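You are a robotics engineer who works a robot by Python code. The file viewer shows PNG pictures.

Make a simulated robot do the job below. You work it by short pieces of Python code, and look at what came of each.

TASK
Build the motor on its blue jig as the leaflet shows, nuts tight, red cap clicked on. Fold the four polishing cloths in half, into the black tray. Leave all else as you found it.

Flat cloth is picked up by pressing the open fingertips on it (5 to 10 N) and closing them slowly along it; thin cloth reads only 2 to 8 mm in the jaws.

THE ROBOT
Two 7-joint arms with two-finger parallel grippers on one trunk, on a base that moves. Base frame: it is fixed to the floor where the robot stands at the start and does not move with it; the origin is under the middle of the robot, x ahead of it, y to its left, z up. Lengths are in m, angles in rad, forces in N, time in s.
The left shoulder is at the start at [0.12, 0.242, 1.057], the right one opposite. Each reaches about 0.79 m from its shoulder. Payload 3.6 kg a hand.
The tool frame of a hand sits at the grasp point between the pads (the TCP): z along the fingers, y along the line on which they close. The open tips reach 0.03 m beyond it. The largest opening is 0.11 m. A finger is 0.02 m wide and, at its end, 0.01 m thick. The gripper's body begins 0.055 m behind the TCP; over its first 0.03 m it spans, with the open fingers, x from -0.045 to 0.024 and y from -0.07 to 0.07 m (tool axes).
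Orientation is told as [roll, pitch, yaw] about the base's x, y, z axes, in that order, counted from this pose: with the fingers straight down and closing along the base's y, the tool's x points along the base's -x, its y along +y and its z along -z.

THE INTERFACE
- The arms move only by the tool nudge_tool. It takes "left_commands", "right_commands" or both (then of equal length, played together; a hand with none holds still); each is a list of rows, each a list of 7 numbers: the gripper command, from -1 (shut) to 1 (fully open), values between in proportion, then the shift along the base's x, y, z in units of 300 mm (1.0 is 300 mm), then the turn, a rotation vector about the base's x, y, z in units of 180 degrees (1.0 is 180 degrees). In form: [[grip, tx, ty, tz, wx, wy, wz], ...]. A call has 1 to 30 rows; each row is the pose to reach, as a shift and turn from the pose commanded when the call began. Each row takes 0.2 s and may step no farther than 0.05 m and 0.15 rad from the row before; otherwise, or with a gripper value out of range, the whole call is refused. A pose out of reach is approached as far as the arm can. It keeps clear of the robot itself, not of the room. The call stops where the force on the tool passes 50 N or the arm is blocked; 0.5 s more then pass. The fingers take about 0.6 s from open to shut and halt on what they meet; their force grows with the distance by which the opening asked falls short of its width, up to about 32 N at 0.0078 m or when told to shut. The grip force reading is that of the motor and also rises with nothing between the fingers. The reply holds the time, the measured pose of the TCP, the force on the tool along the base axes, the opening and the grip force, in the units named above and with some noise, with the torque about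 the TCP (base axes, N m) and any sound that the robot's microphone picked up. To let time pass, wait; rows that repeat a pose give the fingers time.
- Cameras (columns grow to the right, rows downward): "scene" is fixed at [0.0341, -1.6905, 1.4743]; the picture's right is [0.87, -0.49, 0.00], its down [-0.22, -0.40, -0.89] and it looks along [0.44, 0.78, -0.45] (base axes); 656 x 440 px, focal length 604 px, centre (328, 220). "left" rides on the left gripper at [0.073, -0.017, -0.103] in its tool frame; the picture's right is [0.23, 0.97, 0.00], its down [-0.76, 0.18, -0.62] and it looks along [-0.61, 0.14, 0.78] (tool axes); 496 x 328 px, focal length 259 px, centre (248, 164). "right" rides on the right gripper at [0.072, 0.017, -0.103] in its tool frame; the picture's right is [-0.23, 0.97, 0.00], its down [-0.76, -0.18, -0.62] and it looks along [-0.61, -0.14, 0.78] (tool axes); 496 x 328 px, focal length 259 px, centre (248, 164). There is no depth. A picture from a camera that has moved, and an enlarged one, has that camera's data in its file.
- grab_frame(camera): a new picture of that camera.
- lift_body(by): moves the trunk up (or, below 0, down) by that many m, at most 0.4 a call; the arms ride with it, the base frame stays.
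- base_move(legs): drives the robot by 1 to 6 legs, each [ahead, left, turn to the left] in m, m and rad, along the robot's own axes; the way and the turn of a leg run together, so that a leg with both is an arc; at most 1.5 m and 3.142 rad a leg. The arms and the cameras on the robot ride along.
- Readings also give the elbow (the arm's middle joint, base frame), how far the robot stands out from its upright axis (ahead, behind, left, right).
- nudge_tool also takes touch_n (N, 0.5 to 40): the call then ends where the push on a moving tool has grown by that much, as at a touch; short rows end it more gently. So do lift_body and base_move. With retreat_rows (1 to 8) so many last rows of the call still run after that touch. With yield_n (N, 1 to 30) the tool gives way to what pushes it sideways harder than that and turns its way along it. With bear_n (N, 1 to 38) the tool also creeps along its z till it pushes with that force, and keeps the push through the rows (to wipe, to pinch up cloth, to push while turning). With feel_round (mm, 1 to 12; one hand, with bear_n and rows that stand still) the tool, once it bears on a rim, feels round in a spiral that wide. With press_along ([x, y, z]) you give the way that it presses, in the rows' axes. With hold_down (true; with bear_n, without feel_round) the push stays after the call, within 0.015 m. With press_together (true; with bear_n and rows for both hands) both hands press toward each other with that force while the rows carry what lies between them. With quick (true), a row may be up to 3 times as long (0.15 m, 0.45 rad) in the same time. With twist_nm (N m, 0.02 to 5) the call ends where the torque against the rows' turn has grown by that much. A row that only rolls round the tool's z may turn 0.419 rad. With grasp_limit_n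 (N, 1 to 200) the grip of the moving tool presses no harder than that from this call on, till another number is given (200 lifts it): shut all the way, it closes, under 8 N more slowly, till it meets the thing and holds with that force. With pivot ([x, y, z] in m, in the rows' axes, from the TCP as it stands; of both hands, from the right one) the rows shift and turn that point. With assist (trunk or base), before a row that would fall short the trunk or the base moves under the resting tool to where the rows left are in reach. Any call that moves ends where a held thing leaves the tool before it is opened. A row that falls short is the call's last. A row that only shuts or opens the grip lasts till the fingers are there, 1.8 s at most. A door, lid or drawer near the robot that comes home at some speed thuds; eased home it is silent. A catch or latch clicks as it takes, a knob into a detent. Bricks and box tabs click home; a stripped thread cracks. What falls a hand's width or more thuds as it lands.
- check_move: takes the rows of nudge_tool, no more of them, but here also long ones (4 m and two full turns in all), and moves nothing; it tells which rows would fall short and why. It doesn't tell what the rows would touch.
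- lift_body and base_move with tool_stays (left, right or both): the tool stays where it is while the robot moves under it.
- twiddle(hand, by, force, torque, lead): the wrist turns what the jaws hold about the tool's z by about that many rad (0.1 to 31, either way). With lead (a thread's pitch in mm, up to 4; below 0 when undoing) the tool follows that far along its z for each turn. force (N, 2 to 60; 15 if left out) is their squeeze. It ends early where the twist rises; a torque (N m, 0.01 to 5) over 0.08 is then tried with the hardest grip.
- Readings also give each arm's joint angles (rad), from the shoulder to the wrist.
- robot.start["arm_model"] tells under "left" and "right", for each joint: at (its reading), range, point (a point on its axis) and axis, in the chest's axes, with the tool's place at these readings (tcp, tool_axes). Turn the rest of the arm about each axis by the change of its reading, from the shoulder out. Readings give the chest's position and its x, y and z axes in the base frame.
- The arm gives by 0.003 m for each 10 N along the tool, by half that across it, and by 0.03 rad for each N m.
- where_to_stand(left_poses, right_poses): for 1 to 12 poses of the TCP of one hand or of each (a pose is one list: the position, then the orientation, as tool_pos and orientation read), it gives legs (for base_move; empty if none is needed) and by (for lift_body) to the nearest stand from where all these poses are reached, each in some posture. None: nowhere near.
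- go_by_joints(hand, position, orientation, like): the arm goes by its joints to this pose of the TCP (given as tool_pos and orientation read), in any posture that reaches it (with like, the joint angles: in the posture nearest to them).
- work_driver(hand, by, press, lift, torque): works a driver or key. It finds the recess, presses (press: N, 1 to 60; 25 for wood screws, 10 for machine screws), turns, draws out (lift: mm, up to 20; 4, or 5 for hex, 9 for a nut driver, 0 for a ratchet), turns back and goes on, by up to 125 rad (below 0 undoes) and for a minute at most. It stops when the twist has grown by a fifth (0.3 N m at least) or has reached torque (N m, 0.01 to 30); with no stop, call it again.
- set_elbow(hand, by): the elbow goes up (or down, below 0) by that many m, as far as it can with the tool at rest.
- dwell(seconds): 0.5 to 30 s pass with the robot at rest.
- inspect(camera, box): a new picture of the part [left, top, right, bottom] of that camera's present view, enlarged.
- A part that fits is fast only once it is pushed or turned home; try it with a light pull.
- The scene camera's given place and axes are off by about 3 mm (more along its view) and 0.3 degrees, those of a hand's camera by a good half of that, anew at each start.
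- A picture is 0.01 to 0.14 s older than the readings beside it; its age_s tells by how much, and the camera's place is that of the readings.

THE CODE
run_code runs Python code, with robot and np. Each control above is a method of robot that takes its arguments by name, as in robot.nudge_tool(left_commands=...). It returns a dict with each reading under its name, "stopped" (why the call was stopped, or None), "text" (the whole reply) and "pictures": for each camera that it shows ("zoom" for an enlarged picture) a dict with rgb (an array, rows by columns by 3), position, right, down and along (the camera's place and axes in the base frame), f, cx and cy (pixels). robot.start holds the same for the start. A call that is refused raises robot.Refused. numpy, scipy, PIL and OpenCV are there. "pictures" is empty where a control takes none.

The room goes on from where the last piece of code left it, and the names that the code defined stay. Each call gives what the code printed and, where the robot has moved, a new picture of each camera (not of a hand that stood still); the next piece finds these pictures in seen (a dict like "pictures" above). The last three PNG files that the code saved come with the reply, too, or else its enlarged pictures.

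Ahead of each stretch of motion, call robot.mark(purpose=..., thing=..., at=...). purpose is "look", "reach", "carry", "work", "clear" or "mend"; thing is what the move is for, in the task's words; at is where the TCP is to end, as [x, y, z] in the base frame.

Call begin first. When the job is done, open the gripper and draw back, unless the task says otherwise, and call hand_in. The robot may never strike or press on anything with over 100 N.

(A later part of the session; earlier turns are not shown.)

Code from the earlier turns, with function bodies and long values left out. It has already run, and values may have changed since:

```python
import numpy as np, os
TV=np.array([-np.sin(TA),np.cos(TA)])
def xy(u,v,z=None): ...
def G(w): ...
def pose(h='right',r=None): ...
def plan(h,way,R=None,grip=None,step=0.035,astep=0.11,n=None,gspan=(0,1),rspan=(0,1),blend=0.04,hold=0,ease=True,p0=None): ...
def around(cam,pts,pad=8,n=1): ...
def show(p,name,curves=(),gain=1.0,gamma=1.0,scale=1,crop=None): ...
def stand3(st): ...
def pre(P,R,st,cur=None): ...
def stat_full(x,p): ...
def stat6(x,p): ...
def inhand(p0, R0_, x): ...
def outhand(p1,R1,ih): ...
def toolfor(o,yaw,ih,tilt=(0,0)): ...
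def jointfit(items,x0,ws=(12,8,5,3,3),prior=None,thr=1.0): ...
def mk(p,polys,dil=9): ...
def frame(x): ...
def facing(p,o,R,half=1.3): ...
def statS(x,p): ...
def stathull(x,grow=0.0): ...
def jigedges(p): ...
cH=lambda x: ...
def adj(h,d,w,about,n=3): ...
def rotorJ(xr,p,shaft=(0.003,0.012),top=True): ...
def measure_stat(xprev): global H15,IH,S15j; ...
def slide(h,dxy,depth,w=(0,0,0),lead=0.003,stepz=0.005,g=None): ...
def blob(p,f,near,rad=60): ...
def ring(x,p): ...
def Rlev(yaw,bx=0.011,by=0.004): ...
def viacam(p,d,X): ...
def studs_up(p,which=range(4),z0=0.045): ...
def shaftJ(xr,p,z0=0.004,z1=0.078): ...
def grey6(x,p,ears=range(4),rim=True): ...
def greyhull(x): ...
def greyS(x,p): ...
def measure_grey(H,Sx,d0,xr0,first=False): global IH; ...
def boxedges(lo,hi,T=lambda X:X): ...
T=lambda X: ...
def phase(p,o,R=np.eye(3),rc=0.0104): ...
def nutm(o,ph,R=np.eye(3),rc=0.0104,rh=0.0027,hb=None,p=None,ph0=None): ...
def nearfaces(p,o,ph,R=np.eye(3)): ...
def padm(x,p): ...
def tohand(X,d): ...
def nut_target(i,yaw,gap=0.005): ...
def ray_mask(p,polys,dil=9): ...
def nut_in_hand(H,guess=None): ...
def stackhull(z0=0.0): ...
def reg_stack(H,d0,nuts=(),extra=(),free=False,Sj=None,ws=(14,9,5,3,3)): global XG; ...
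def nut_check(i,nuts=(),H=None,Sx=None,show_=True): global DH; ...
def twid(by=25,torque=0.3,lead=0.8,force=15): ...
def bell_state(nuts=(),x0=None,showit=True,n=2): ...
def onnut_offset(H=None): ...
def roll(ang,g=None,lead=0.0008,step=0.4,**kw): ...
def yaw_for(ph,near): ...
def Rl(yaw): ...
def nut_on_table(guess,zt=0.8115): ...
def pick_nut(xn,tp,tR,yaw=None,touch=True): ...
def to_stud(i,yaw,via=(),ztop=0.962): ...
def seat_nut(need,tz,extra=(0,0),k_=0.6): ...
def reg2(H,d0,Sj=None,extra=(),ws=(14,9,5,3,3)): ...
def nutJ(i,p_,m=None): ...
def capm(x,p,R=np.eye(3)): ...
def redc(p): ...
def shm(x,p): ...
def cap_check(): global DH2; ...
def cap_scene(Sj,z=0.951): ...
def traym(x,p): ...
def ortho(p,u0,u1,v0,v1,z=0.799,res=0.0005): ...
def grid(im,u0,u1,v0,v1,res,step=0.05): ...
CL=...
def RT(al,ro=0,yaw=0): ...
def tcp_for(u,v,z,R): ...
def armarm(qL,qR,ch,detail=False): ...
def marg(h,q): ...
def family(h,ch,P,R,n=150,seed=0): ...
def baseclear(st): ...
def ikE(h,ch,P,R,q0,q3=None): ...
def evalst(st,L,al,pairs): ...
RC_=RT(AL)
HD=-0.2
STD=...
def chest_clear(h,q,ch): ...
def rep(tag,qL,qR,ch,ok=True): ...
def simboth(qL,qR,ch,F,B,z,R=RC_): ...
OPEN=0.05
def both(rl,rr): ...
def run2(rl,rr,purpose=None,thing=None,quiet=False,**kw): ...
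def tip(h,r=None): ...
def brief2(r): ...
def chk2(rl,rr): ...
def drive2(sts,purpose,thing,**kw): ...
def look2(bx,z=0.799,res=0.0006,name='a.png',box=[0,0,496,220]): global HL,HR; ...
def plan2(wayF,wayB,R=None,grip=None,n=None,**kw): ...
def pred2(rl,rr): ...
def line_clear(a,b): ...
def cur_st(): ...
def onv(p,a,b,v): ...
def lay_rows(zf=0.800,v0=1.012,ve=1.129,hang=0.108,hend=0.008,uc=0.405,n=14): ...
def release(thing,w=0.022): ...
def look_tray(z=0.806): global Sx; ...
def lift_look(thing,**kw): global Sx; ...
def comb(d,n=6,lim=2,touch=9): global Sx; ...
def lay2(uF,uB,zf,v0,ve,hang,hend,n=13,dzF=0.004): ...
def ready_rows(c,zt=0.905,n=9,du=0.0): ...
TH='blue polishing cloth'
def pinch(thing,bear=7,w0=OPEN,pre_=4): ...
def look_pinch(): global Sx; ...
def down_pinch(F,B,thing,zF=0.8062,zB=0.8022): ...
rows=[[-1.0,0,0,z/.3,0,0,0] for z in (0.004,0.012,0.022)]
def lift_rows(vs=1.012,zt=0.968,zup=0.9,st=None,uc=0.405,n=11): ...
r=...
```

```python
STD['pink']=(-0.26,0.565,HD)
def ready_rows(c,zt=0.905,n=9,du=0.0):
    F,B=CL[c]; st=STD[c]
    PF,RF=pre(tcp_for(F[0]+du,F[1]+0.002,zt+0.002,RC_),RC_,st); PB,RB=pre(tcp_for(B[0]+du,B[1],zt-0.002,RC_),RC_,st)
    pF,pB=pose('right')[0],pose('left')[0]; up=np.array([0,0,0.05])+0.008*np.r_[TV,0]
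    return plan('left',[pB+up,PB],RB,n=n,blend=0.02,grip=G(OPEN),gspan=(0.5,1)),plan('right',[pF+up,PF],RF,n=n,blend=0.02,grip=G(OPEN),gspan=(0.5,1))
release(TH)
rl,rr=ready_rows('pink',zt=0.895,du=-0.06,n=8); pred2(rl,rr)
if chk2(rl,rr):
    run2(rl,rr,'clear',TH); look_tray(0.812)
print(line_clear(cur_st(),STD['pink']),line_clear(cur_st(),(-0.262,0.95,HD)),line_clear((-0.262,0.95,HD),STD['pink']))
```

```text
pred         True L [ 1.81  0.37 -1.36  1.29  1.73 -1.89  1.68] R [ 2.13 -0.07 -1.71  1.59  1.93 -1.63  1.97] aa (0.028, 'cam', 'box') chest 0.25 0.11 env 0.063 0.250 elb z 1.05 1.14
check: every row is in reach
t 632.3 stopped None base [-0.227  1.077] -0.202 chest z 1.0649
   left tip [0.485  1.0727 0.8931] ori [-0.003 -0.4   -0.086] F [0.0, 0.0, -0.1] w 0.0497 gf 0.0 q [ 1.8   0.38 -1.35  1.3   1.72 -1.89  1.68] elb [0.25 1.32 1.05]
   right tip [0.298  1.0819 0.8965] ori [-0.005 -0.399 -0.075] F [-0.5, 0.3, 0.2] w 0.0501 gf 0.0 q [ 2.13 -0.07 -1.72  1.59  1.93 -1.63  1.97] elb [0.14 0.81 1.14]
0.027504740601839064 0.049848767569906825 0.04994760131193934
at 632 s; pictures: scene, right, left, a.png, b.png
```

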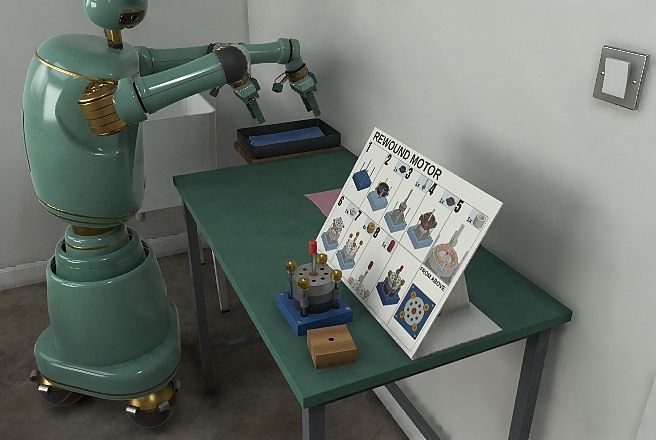

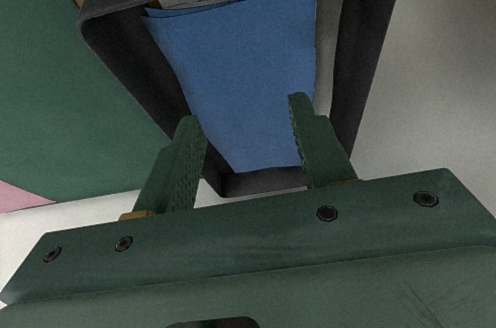

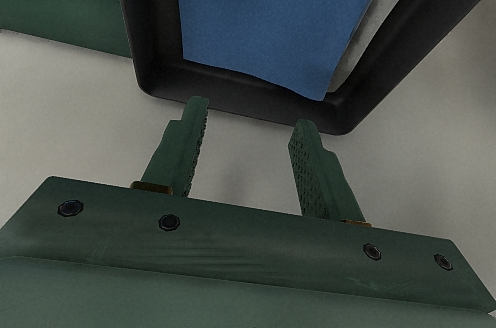

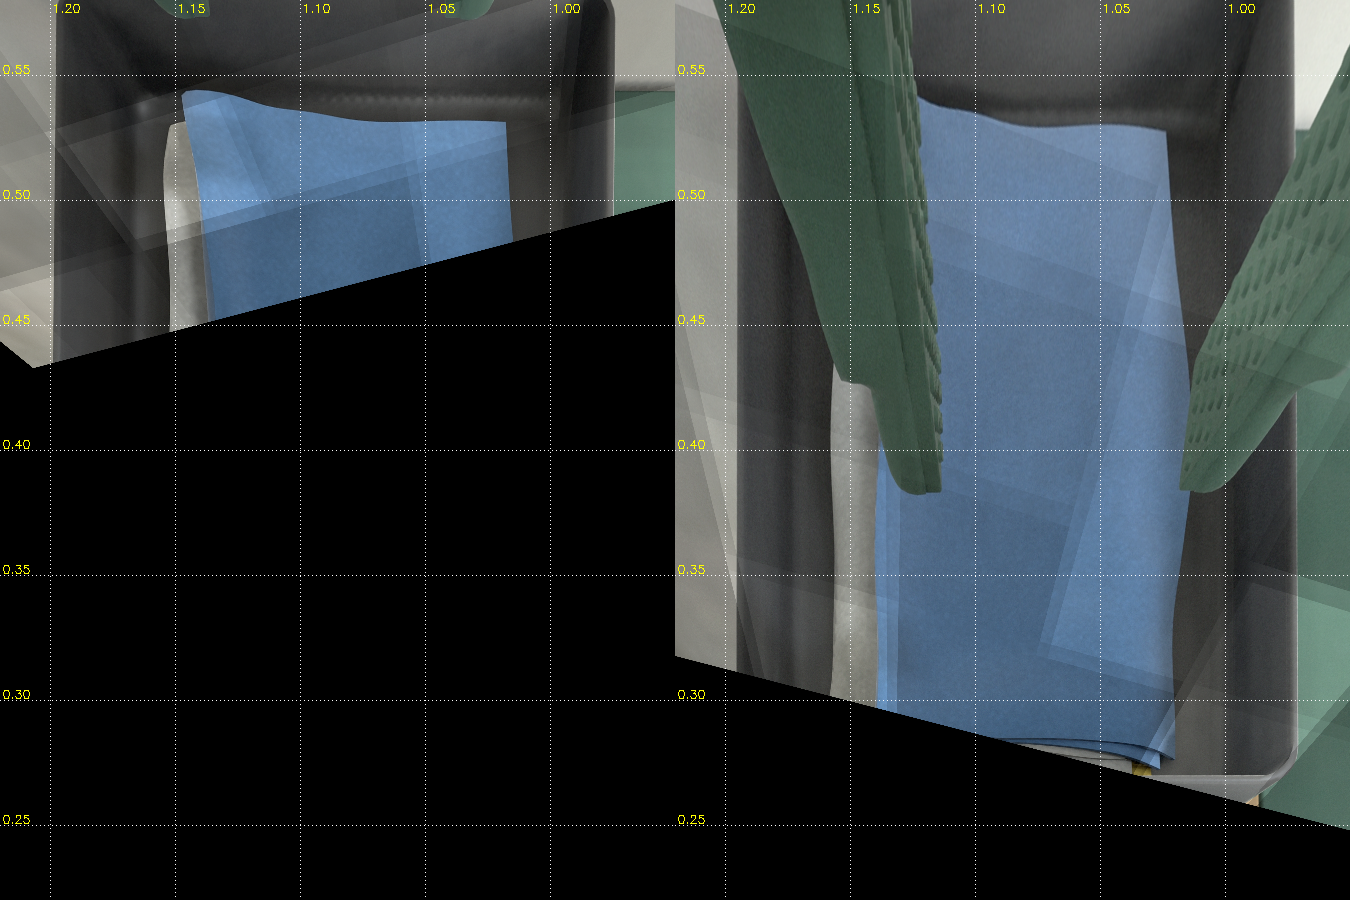

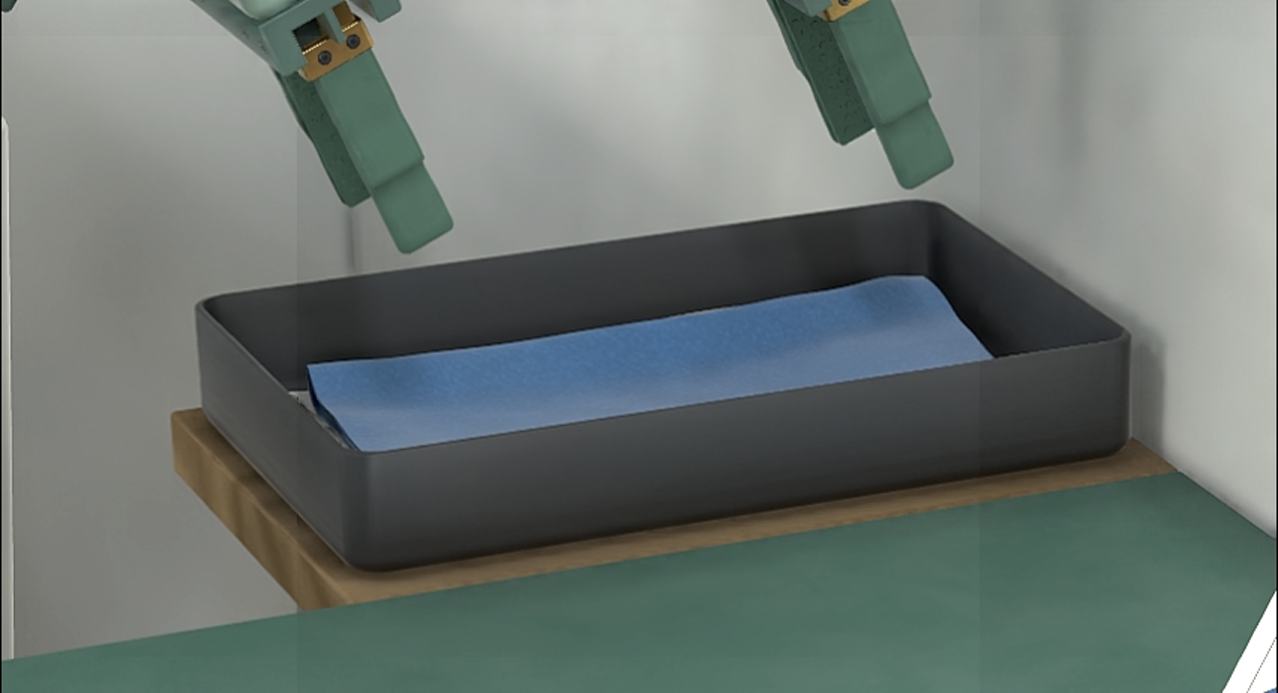

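```python
TH='pink polishing cloth'; STD['pink']=(-0.235,0.61,HD); VIA=(-0.262,0.93,HD)
print(line_clear(cur_st(),VIA),line_clear(VIA,STD['pink']))
r=drive2([VIA,STD['pink']],'reach',TH)
look2((0.26,0.58,0.39,0.77),res=0.0005)
```

```text
0.047815754838580436 0.03963187455911373
t 635.9 stopped None base [-0.231  0.61 ] -0.203 chest z 1.0648
   left tip [0.4773 0.6085 0.8927] ori [-0.002 -0.4   -0.084] F [0.1, 0.0, -0.1] w 0.0497 gf 0.0 q [ 1.8   0.37 -1.35  1.29  1.72 -1.89  1.68] elb [0.24 0.85 1.05]
   right tip [0.2901 0.6182 0.8964] ori [-0.002 -0.399 -0.084] F [-0.3, 0.4, 0.3] w 0.0501 gf 0.0 q [ 2.13 -0.07 -1.72  1.58  1.93 -1.63  1.98] elb [0.14 0.34 1.14]
at 636 s; pictures: scene, right, left, a.png
```

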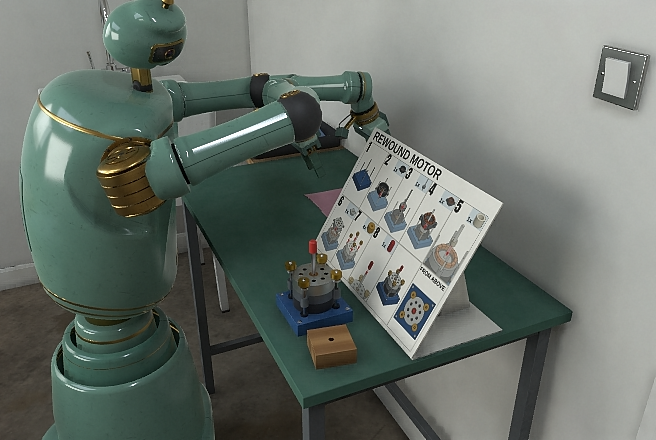

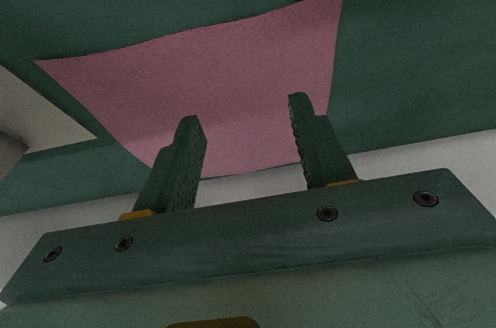

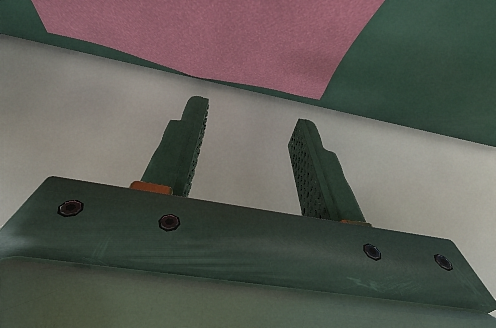

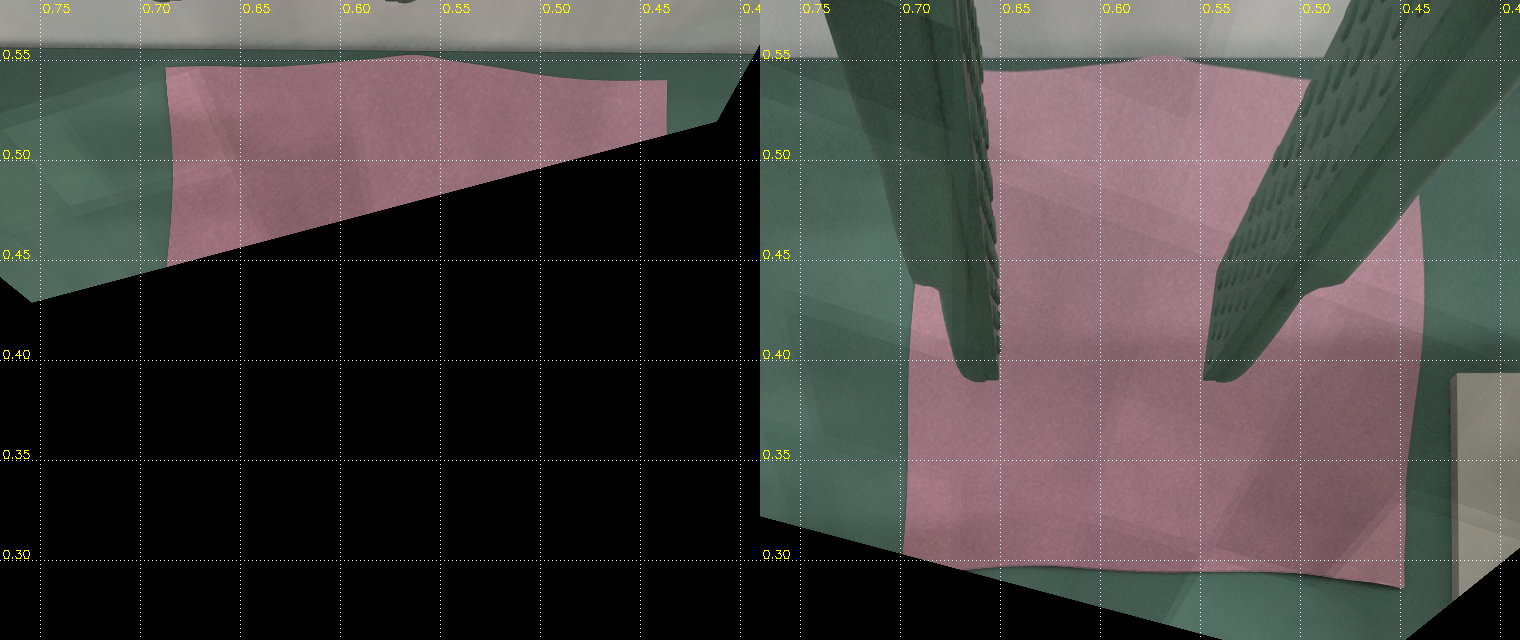

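```python
down_pinch((0.325,0.572),(0.513,0.5607),TH)
```

```text
pred         True L [ 1.68  0.13 -1.38  0.87  1.48 -1.61  1.44] R [ 1.92  0.03 -1.81  1.56  1.67 -1.49  1.85] aa (0.028, 'cam', 'box') chest 0.24 0.16 env 0.035 0.060 elb z 1.01 1.08
check: every row is in reach
t 637.8 stopped None base [-0.231  0.61 ] -0.203 chest z 1.0648
   left tip [0.5127 0.5614 0.8023] ori [ 0.    -0.4   -0.077] F [0.1, 0.5, 0.0] w 0.0497 gf 0.1 q [ 1.67  0.13 -1.37  0.87  1.48 -1.62  1.44] elb [0.24 0.77 1.01]
   right tip [0.325  0.5724 0.8063] ori [ 0.    -0.401 -0.084] F [-0.3, 0.2, 0.4] w 0.0501 gf 0.0 q [ 1.93  0.02 -1.81  1.56  1.67 -1.49  1.86] elb [0.15 0.31 1.08]
t 645.4 stopped None base [-0.231  0.61 ] -0.203 chest z 1.0648
   left tip [0.5122 0.5599 0.8017] ori [-0.005 -0.401 -0.075] F [1.9, -1.8, 7.9] w 0.0039 gf 3.2 q [ 1.66  0.13 -1.36  0.87  1.47 -1.61  1.44] elb [0.24 0.77 1.01]
   right tip [0.3246 0.5718 0.805 ] ori [ 0.003 -0.41  -0.078] F [-0.5, 0.2, 7.5] w 0.0021 gf 31.8 q [ 1.92  0.03 -1.81  1.57  1.66 -1.48  1.86] elb [0.15 0.31 1.07]
at 645 s; pictures: scene, right, left, b.png, a.png
```

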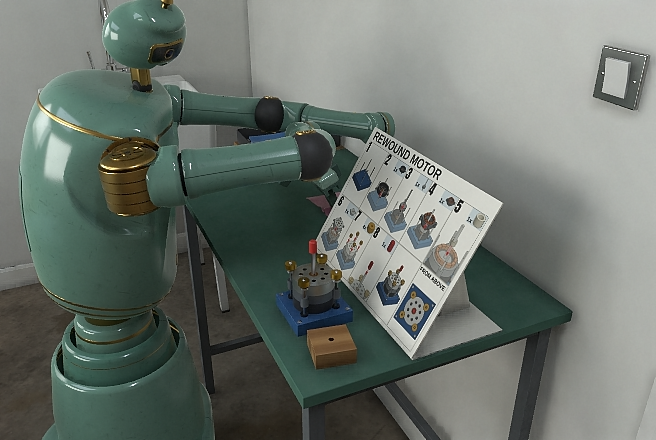

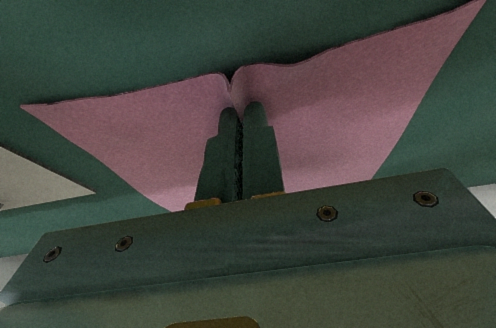

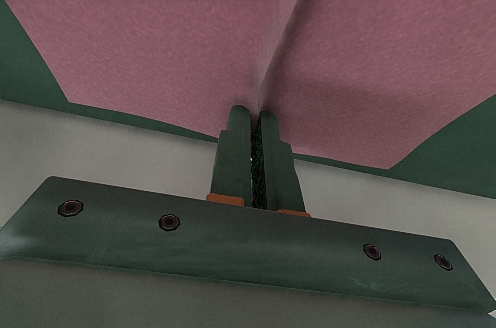

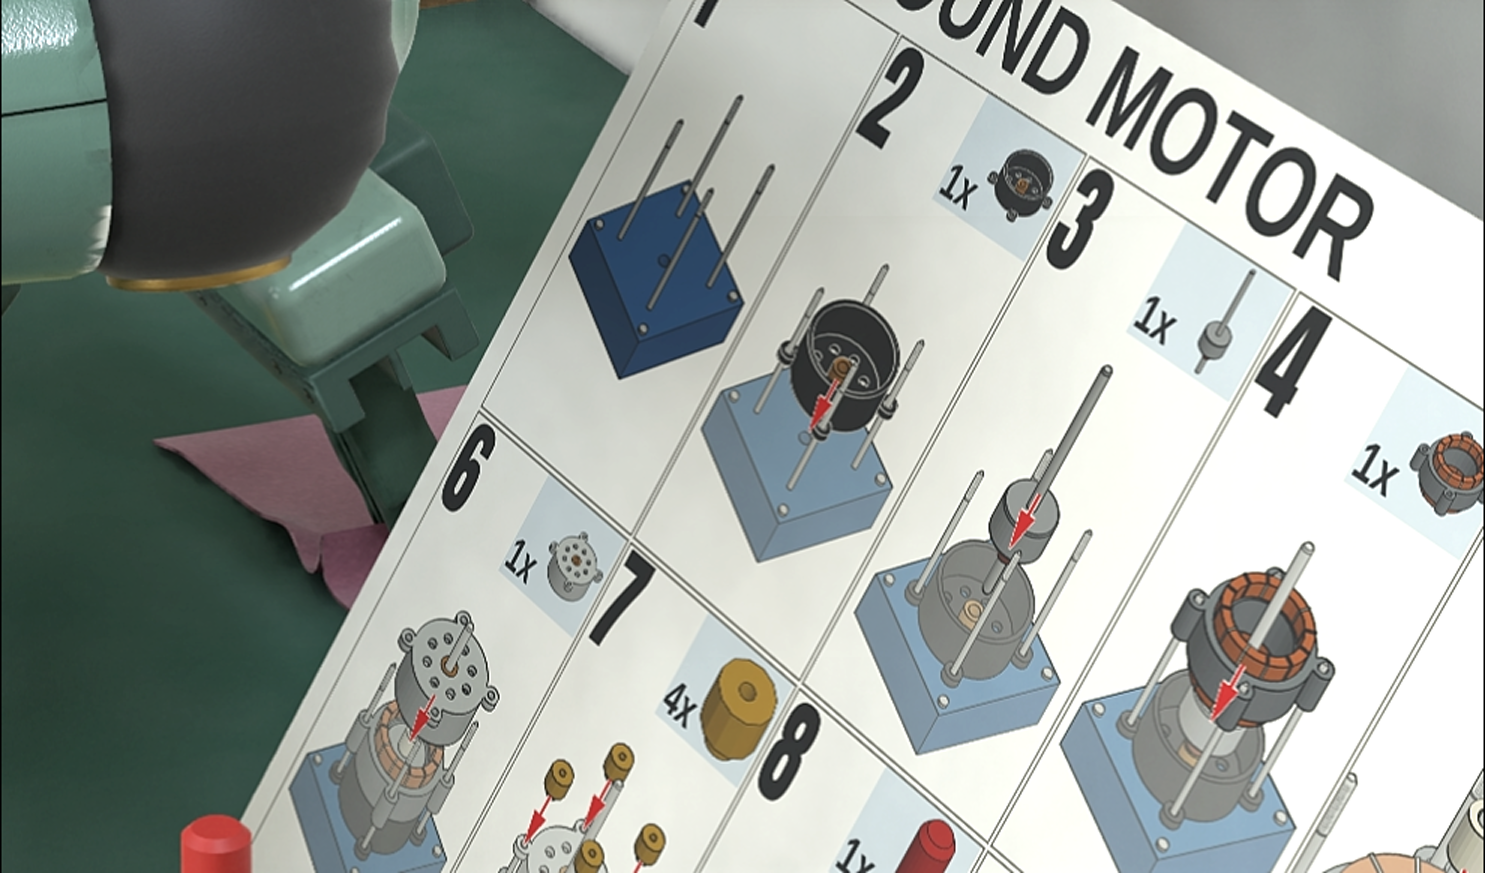

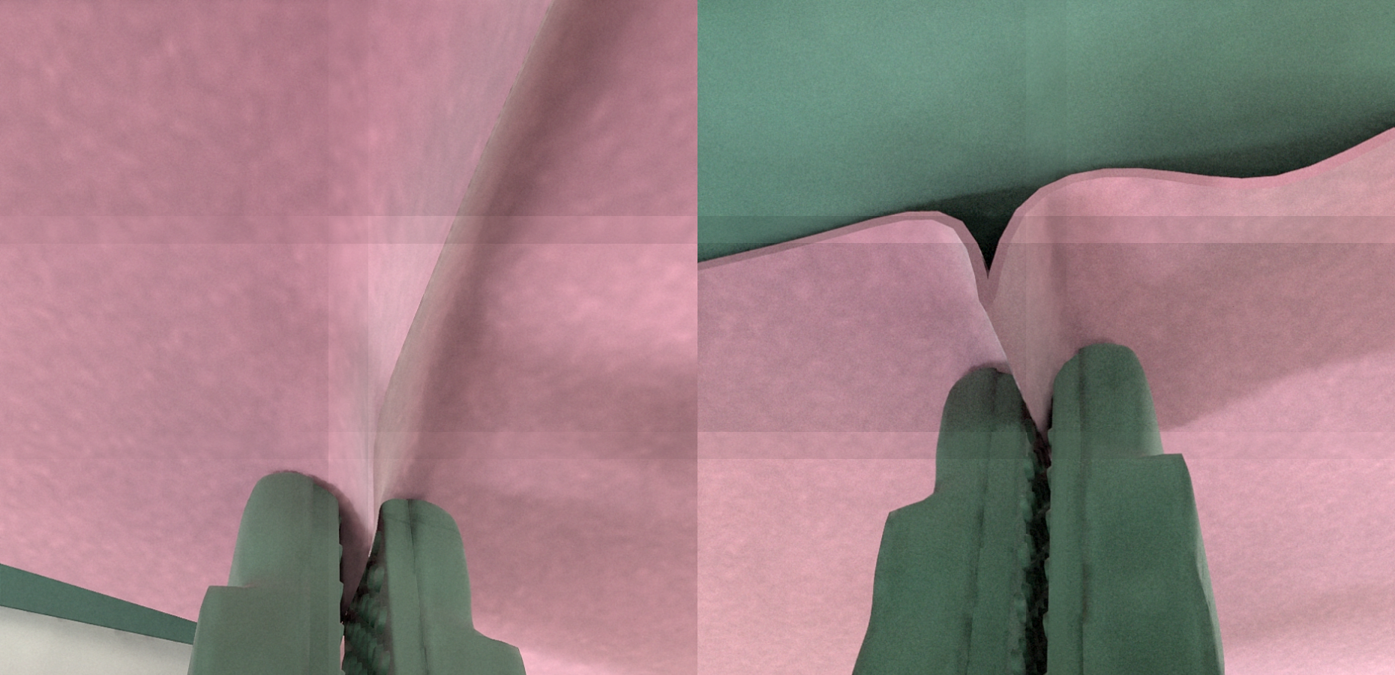

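```python
rows=[[-1.0,0,0,z/.3,0,0,0] for z in (0.002,0.004,0.011,0.021)]
r=run2(rows,rows,'work',TH)
ok=max(r['left_grip_width'],r['right_grip_width'])<0.0032 and min(r['left_grasp_force'],r['right_grasp_force'])>3 and min(r['left_grip_width'],r['right_grip_width'])>0.0015
print(ok)
if ok: lift_look(TH,vs=1.016)
else: look_pinch()
```

```text
t 646.6 stopped None base [-0.231  0.61 ] -0.203 chest z 1.0647
   left tip [0.5124 0.5608 0.8182] ori [ 0.005 -0.401 -0.079] F [0.0, -0.1, -0.4] w 0.0021 gf 32.0 q [ 1.69  0.13 -1.35  0.88  1.49 -1.66  1.46] elb [0.24 0.77 1.02]
   right tip [0.3253 0.5717 0.824 ] ori [ 0.002 -0.407 -0.077] F [-0.1, 0.3, 0.2] w 0.0021 gf 32.7 q [ 1.96  0.04 -1.79  1.57  1.7  -1.51  1.86] elb [0.15 0.31 1.09]
True
pred         True L [ 1.93  0.08 -1.27  0.87  1.76 -1.99  1.59] R [ 2.24  0.14 -1.65  1.64  2.09 -1.7   1.84] aa (0.025, 'cam', 'box') chest 0.23 0.12 env 0.056 0.066 elb z 1.09 1.18
check: every row is in reach
t 649.3 stopped None base [-0.231  0.61 ] -0.203 chest z 1.0647
   left tip [0.4922 0.5416 0.9662] ori [-0.002 -0.398 -0.084] F [0.2, 0.0, -0.1] w 0.0021 gf 32.3 q [ 1.92  0.07 -1.24  0.87  1.74 -2.01  1.59] elb [0.24 0.76 1.09]
   right tip [0.305  0.5467 0.9692] ori [-0.002 -0.394 -0.082] F [-0.3, 0.3, 0.2] w 0.0021 gf 32.1 q [ 2.25  0.14 -1.65  1.64  2.09 -1.7   1.84] elb [0.12 0.28 1.18]
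at 651 s; pictures: scene, right, left, b.png, a.png
```

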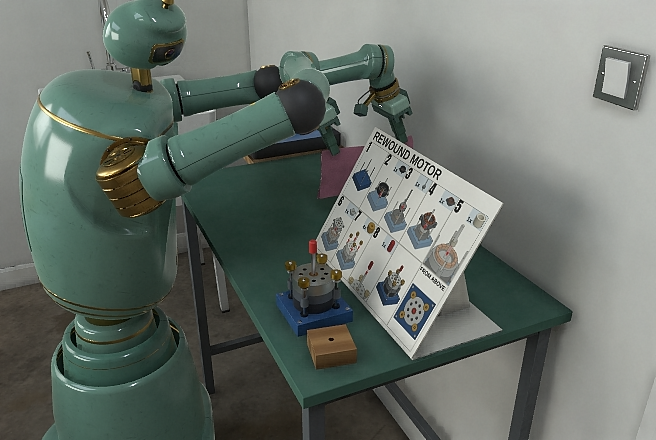

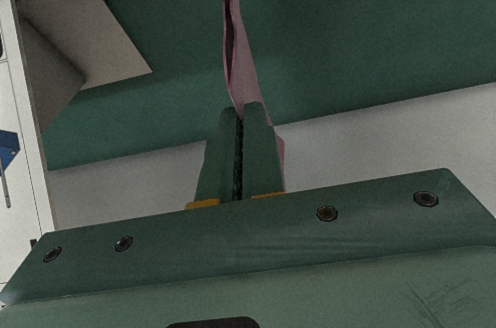

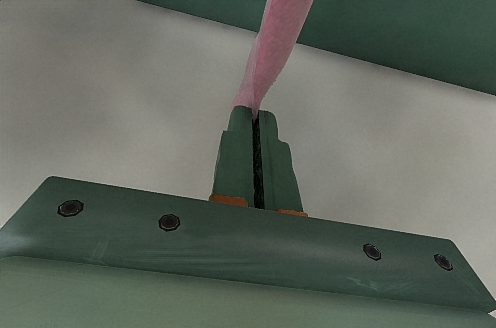

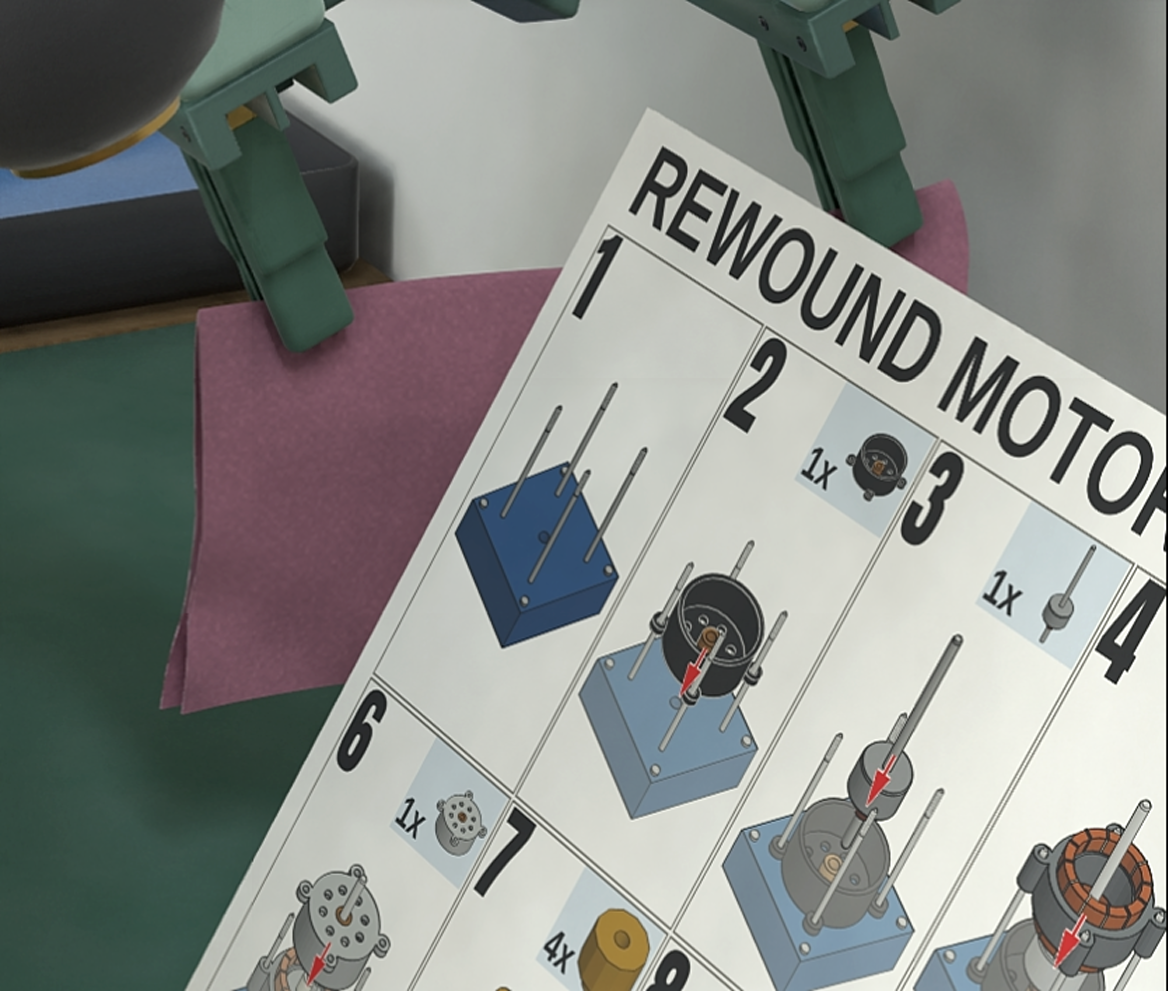

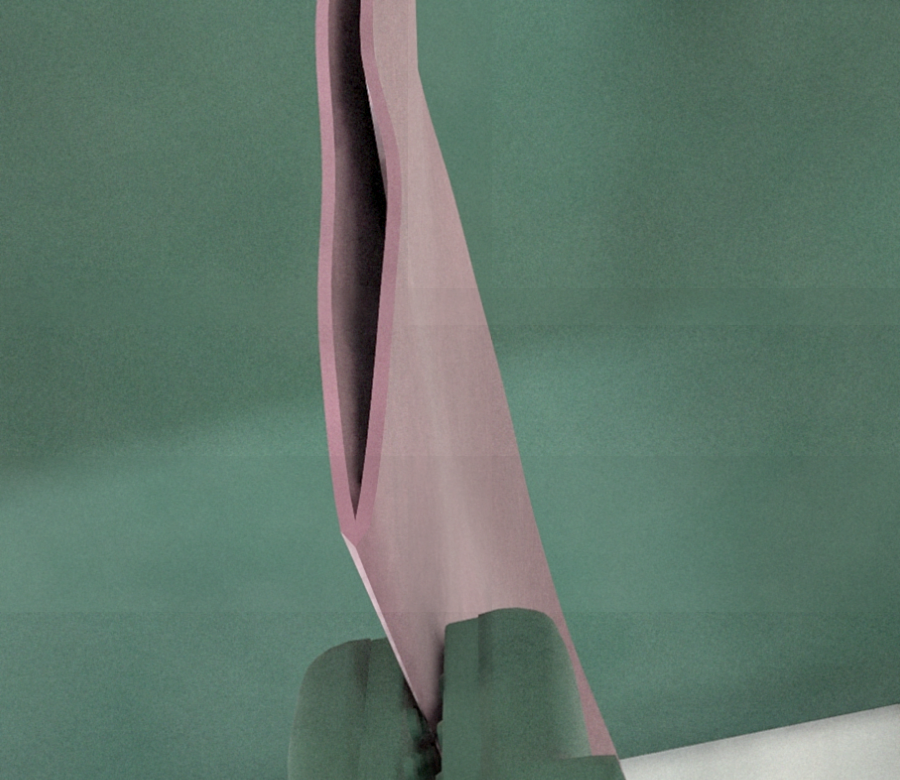

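```python
r=drive2([VIA,STD['tray']],'carry',TH)
F,B=tip('right'),tip('left')
Sx=around('scene',[xy(u,v,z) for u in (0.22,0.56) for v in (0.97,1.2) for z in (0.8,0.99)],n=1); show(Sx,'b.png',gain=1.2,gamma=0.85,scale=1.4)
```

```text
t 654.3 stopped None base [-0.226  1.084] -0.196 chest z 1.0647
   left tip [0.498  1.0162 0.9661] ori [ 0.    -0.398 -0.08 ] F [-0.2, -0.4, -0.3] w 0.0021 gf 32.2 q [ 1.92  0.07 -1.24  0.87  1.74 -2.01  1.59] elb [0.24 1.23 1.09]
   right tip [0.3114 1.0203 0.9691] ori [-0.002 -0.396 -0.08 ] F [-0.5, 0.2, 0.3] w 0.0021 gf 31.6 q [ 2.25  0.14 -1.65  1.64  2.09 -1.7   1.84] elb [0.12 0.75 1.18]
at 656 s; pictures: scene, right, left, b.png
```

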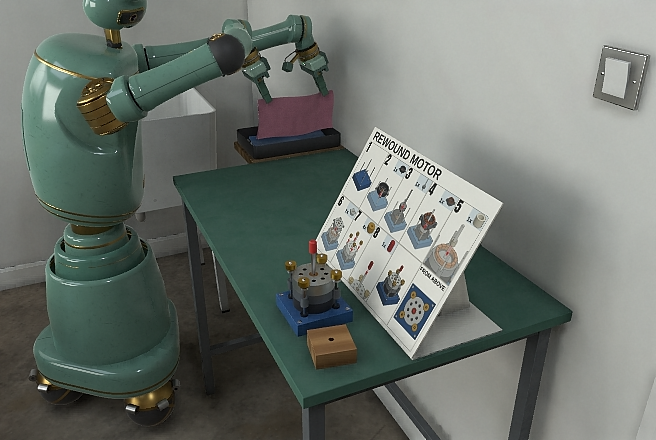

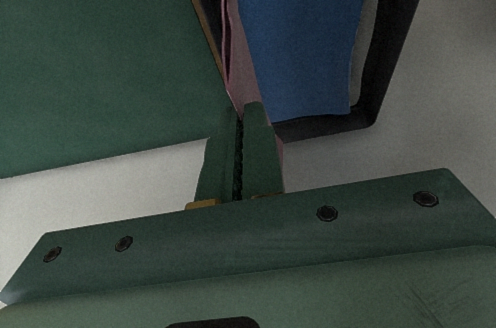

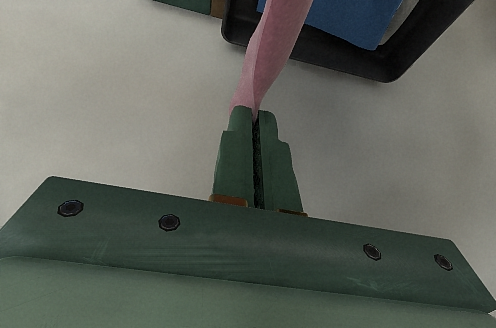

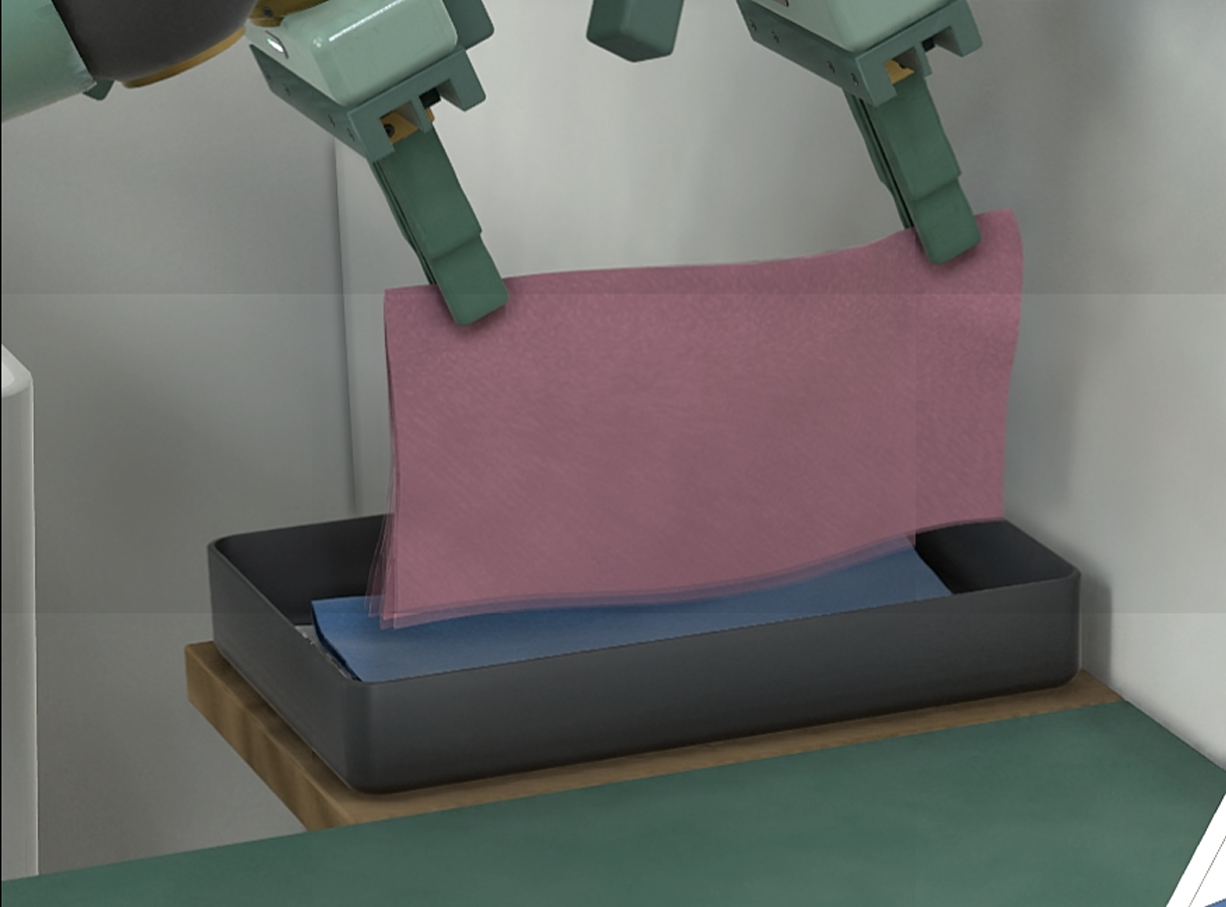

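```python
F,B=tip('right'),tip('left'); sp=B[0]-F[0]
rl,rr=lay2(0.406-sp/2,0.406+sp/2,0.807,1.013,1.121,0.107,0.024,n=13); pred2(rl,rr)
if chk2(rl,rr):
    r=run2(rl,rr,'carry',TH); look_tray(0.814)
```

```text
pred         True L [ 1.64  0.44 -1.28  1.29  1.55 -1.79  1.55] R [ 1.99 -0.2  -1.78  1.41  1.8  -1.55  1.94] aa (0.026, 'cam', 'box') chest 0.27 0.13 env 0.049 0.236 elb z 1.01 1.10
check: every row is in reach
t 660.2 stopped None base [-0.226  1.084] -0.195 chest z 1.0648
   left tip [0.4996 1.1225 0.8306] ori [-0.005 -0.396 -0.079] F [0.2, -0.3, -0.3] w 0.0021 gf 32.0 q [ 1.63  0.44 -1.26  1.29  1.55 -1.8   1.54] elb [0.24 1.35 1.  ]
   right tip [0.313  1.1268 0.8352] ori [ 0.002 -0.403 -0.08 ] F [-0.2, 0.3, 0.3] w 0.0021 gf 32.2 q [ 2.   -0.2  -1.79  1.42  1.79 -1.54  1.94] elb [0.15 0.85 1.1 ]
at 660 s; pictures: scene, right, left, a.png, b.png
```

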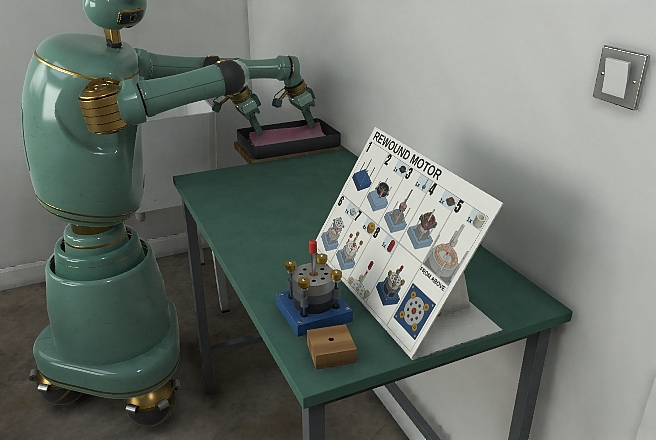

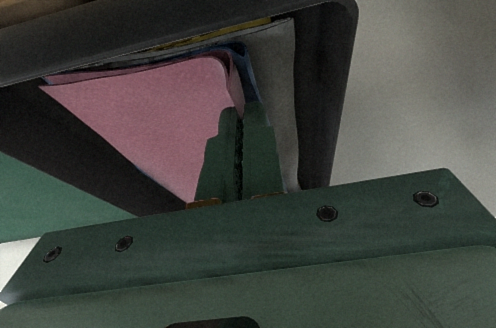

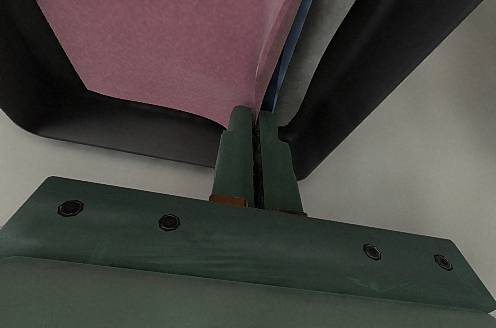

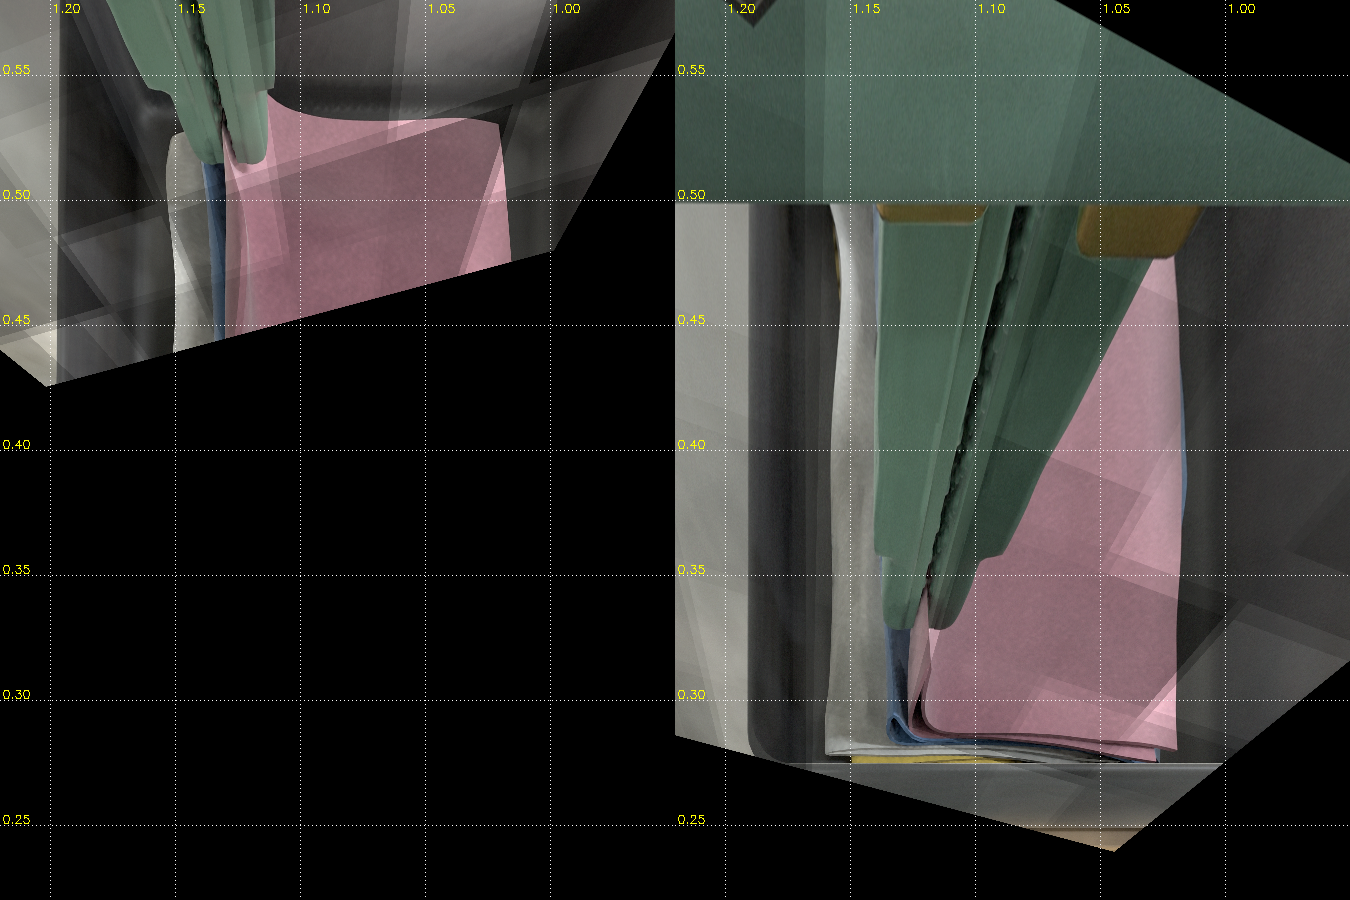

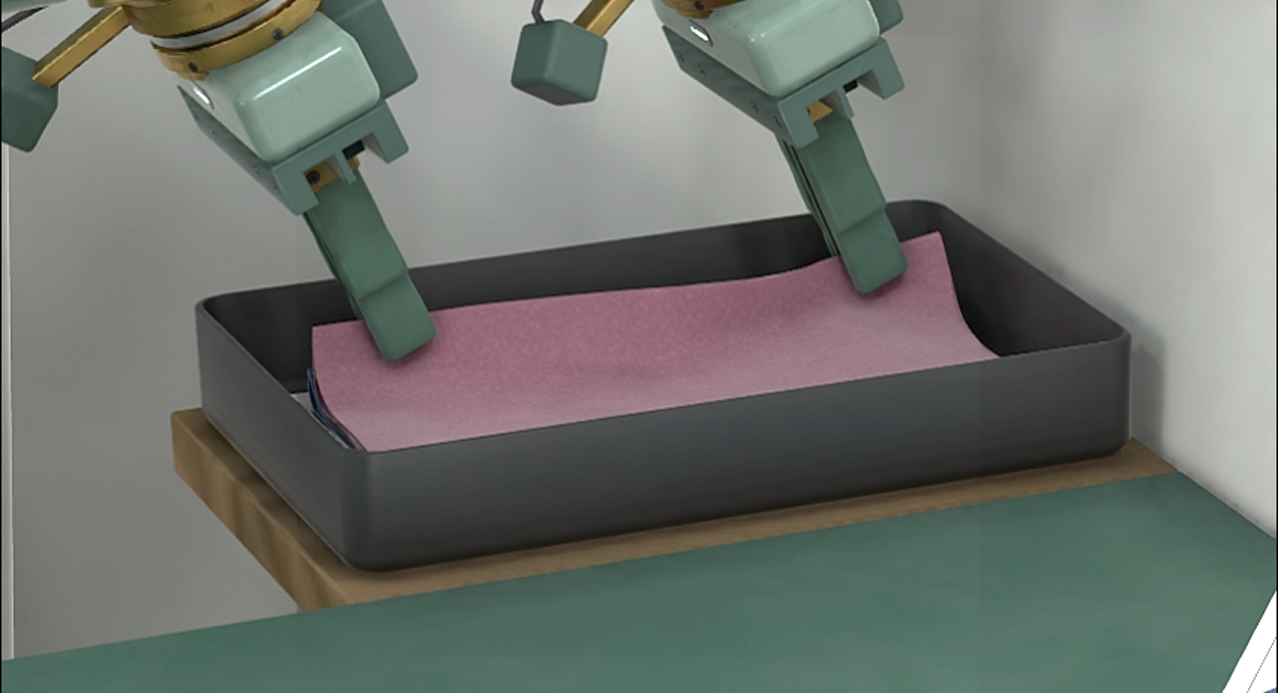

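```python
release(TH)
F,B=tip('right'),tip('left')
wF=[(F[0],F[1]+0.018,F[2]+0.004),(F[0],F[1]+0.02,F[2]+0.045),(0.285,1.09,0.91)]; wB=[(B[0],B[1]+0.018,B[2]+0.004),(B[0],B[1]+0.02,B[2]+0.045),(0.472,1.086,0.906)]
rl,rr=plan2(wF,wB,n=10,blend=0.008,grip=G(0.06),gspan=(0.55,1)); pred2(rl,rr)
if chk2(rl,rr):
    run2(rl,rr,'clear',TH); look_tray(0.815)
```

```text
pred         True L [ 1.78  0.38 -1.28  1.35  1.74 -2.    1.74] R [ 2.17 -0.05 -1.7   1.63  1.97 -1.64  2.01] aa (0.026, 'cam', 'box') chest 0.25 0.10 env 0.076 0.263 elb z 1.05 1.15
check: every row is in reach
t 663.5 stopped None base [-0.226  1.084] -0.195 chest z 1.0648
   left tip [0.4721 1.0864 0.9058] ori [ 0.004 -0.403 -0.081] F [0.5, 0.1, -0.3] w 0.06 gf 0.0 q [ 1.78  0.38 -1.28  1.36  1.74 -2.    1.75] elb [0.25 1.33 1.05]
   right tip [0.2853 1.0906 0.9098] ori [-0.002 -0.401 -0.077] F [-0.3, 0.3, 0.3] w 0.0603 gf 0.0 q [ 2.17 -0.05 -1.7   1.63  1.97 -1.64  2.01] elb [0.14 0.81 1.15]
at 664 s; pictures: scene, right, left, a.png, b.png
```

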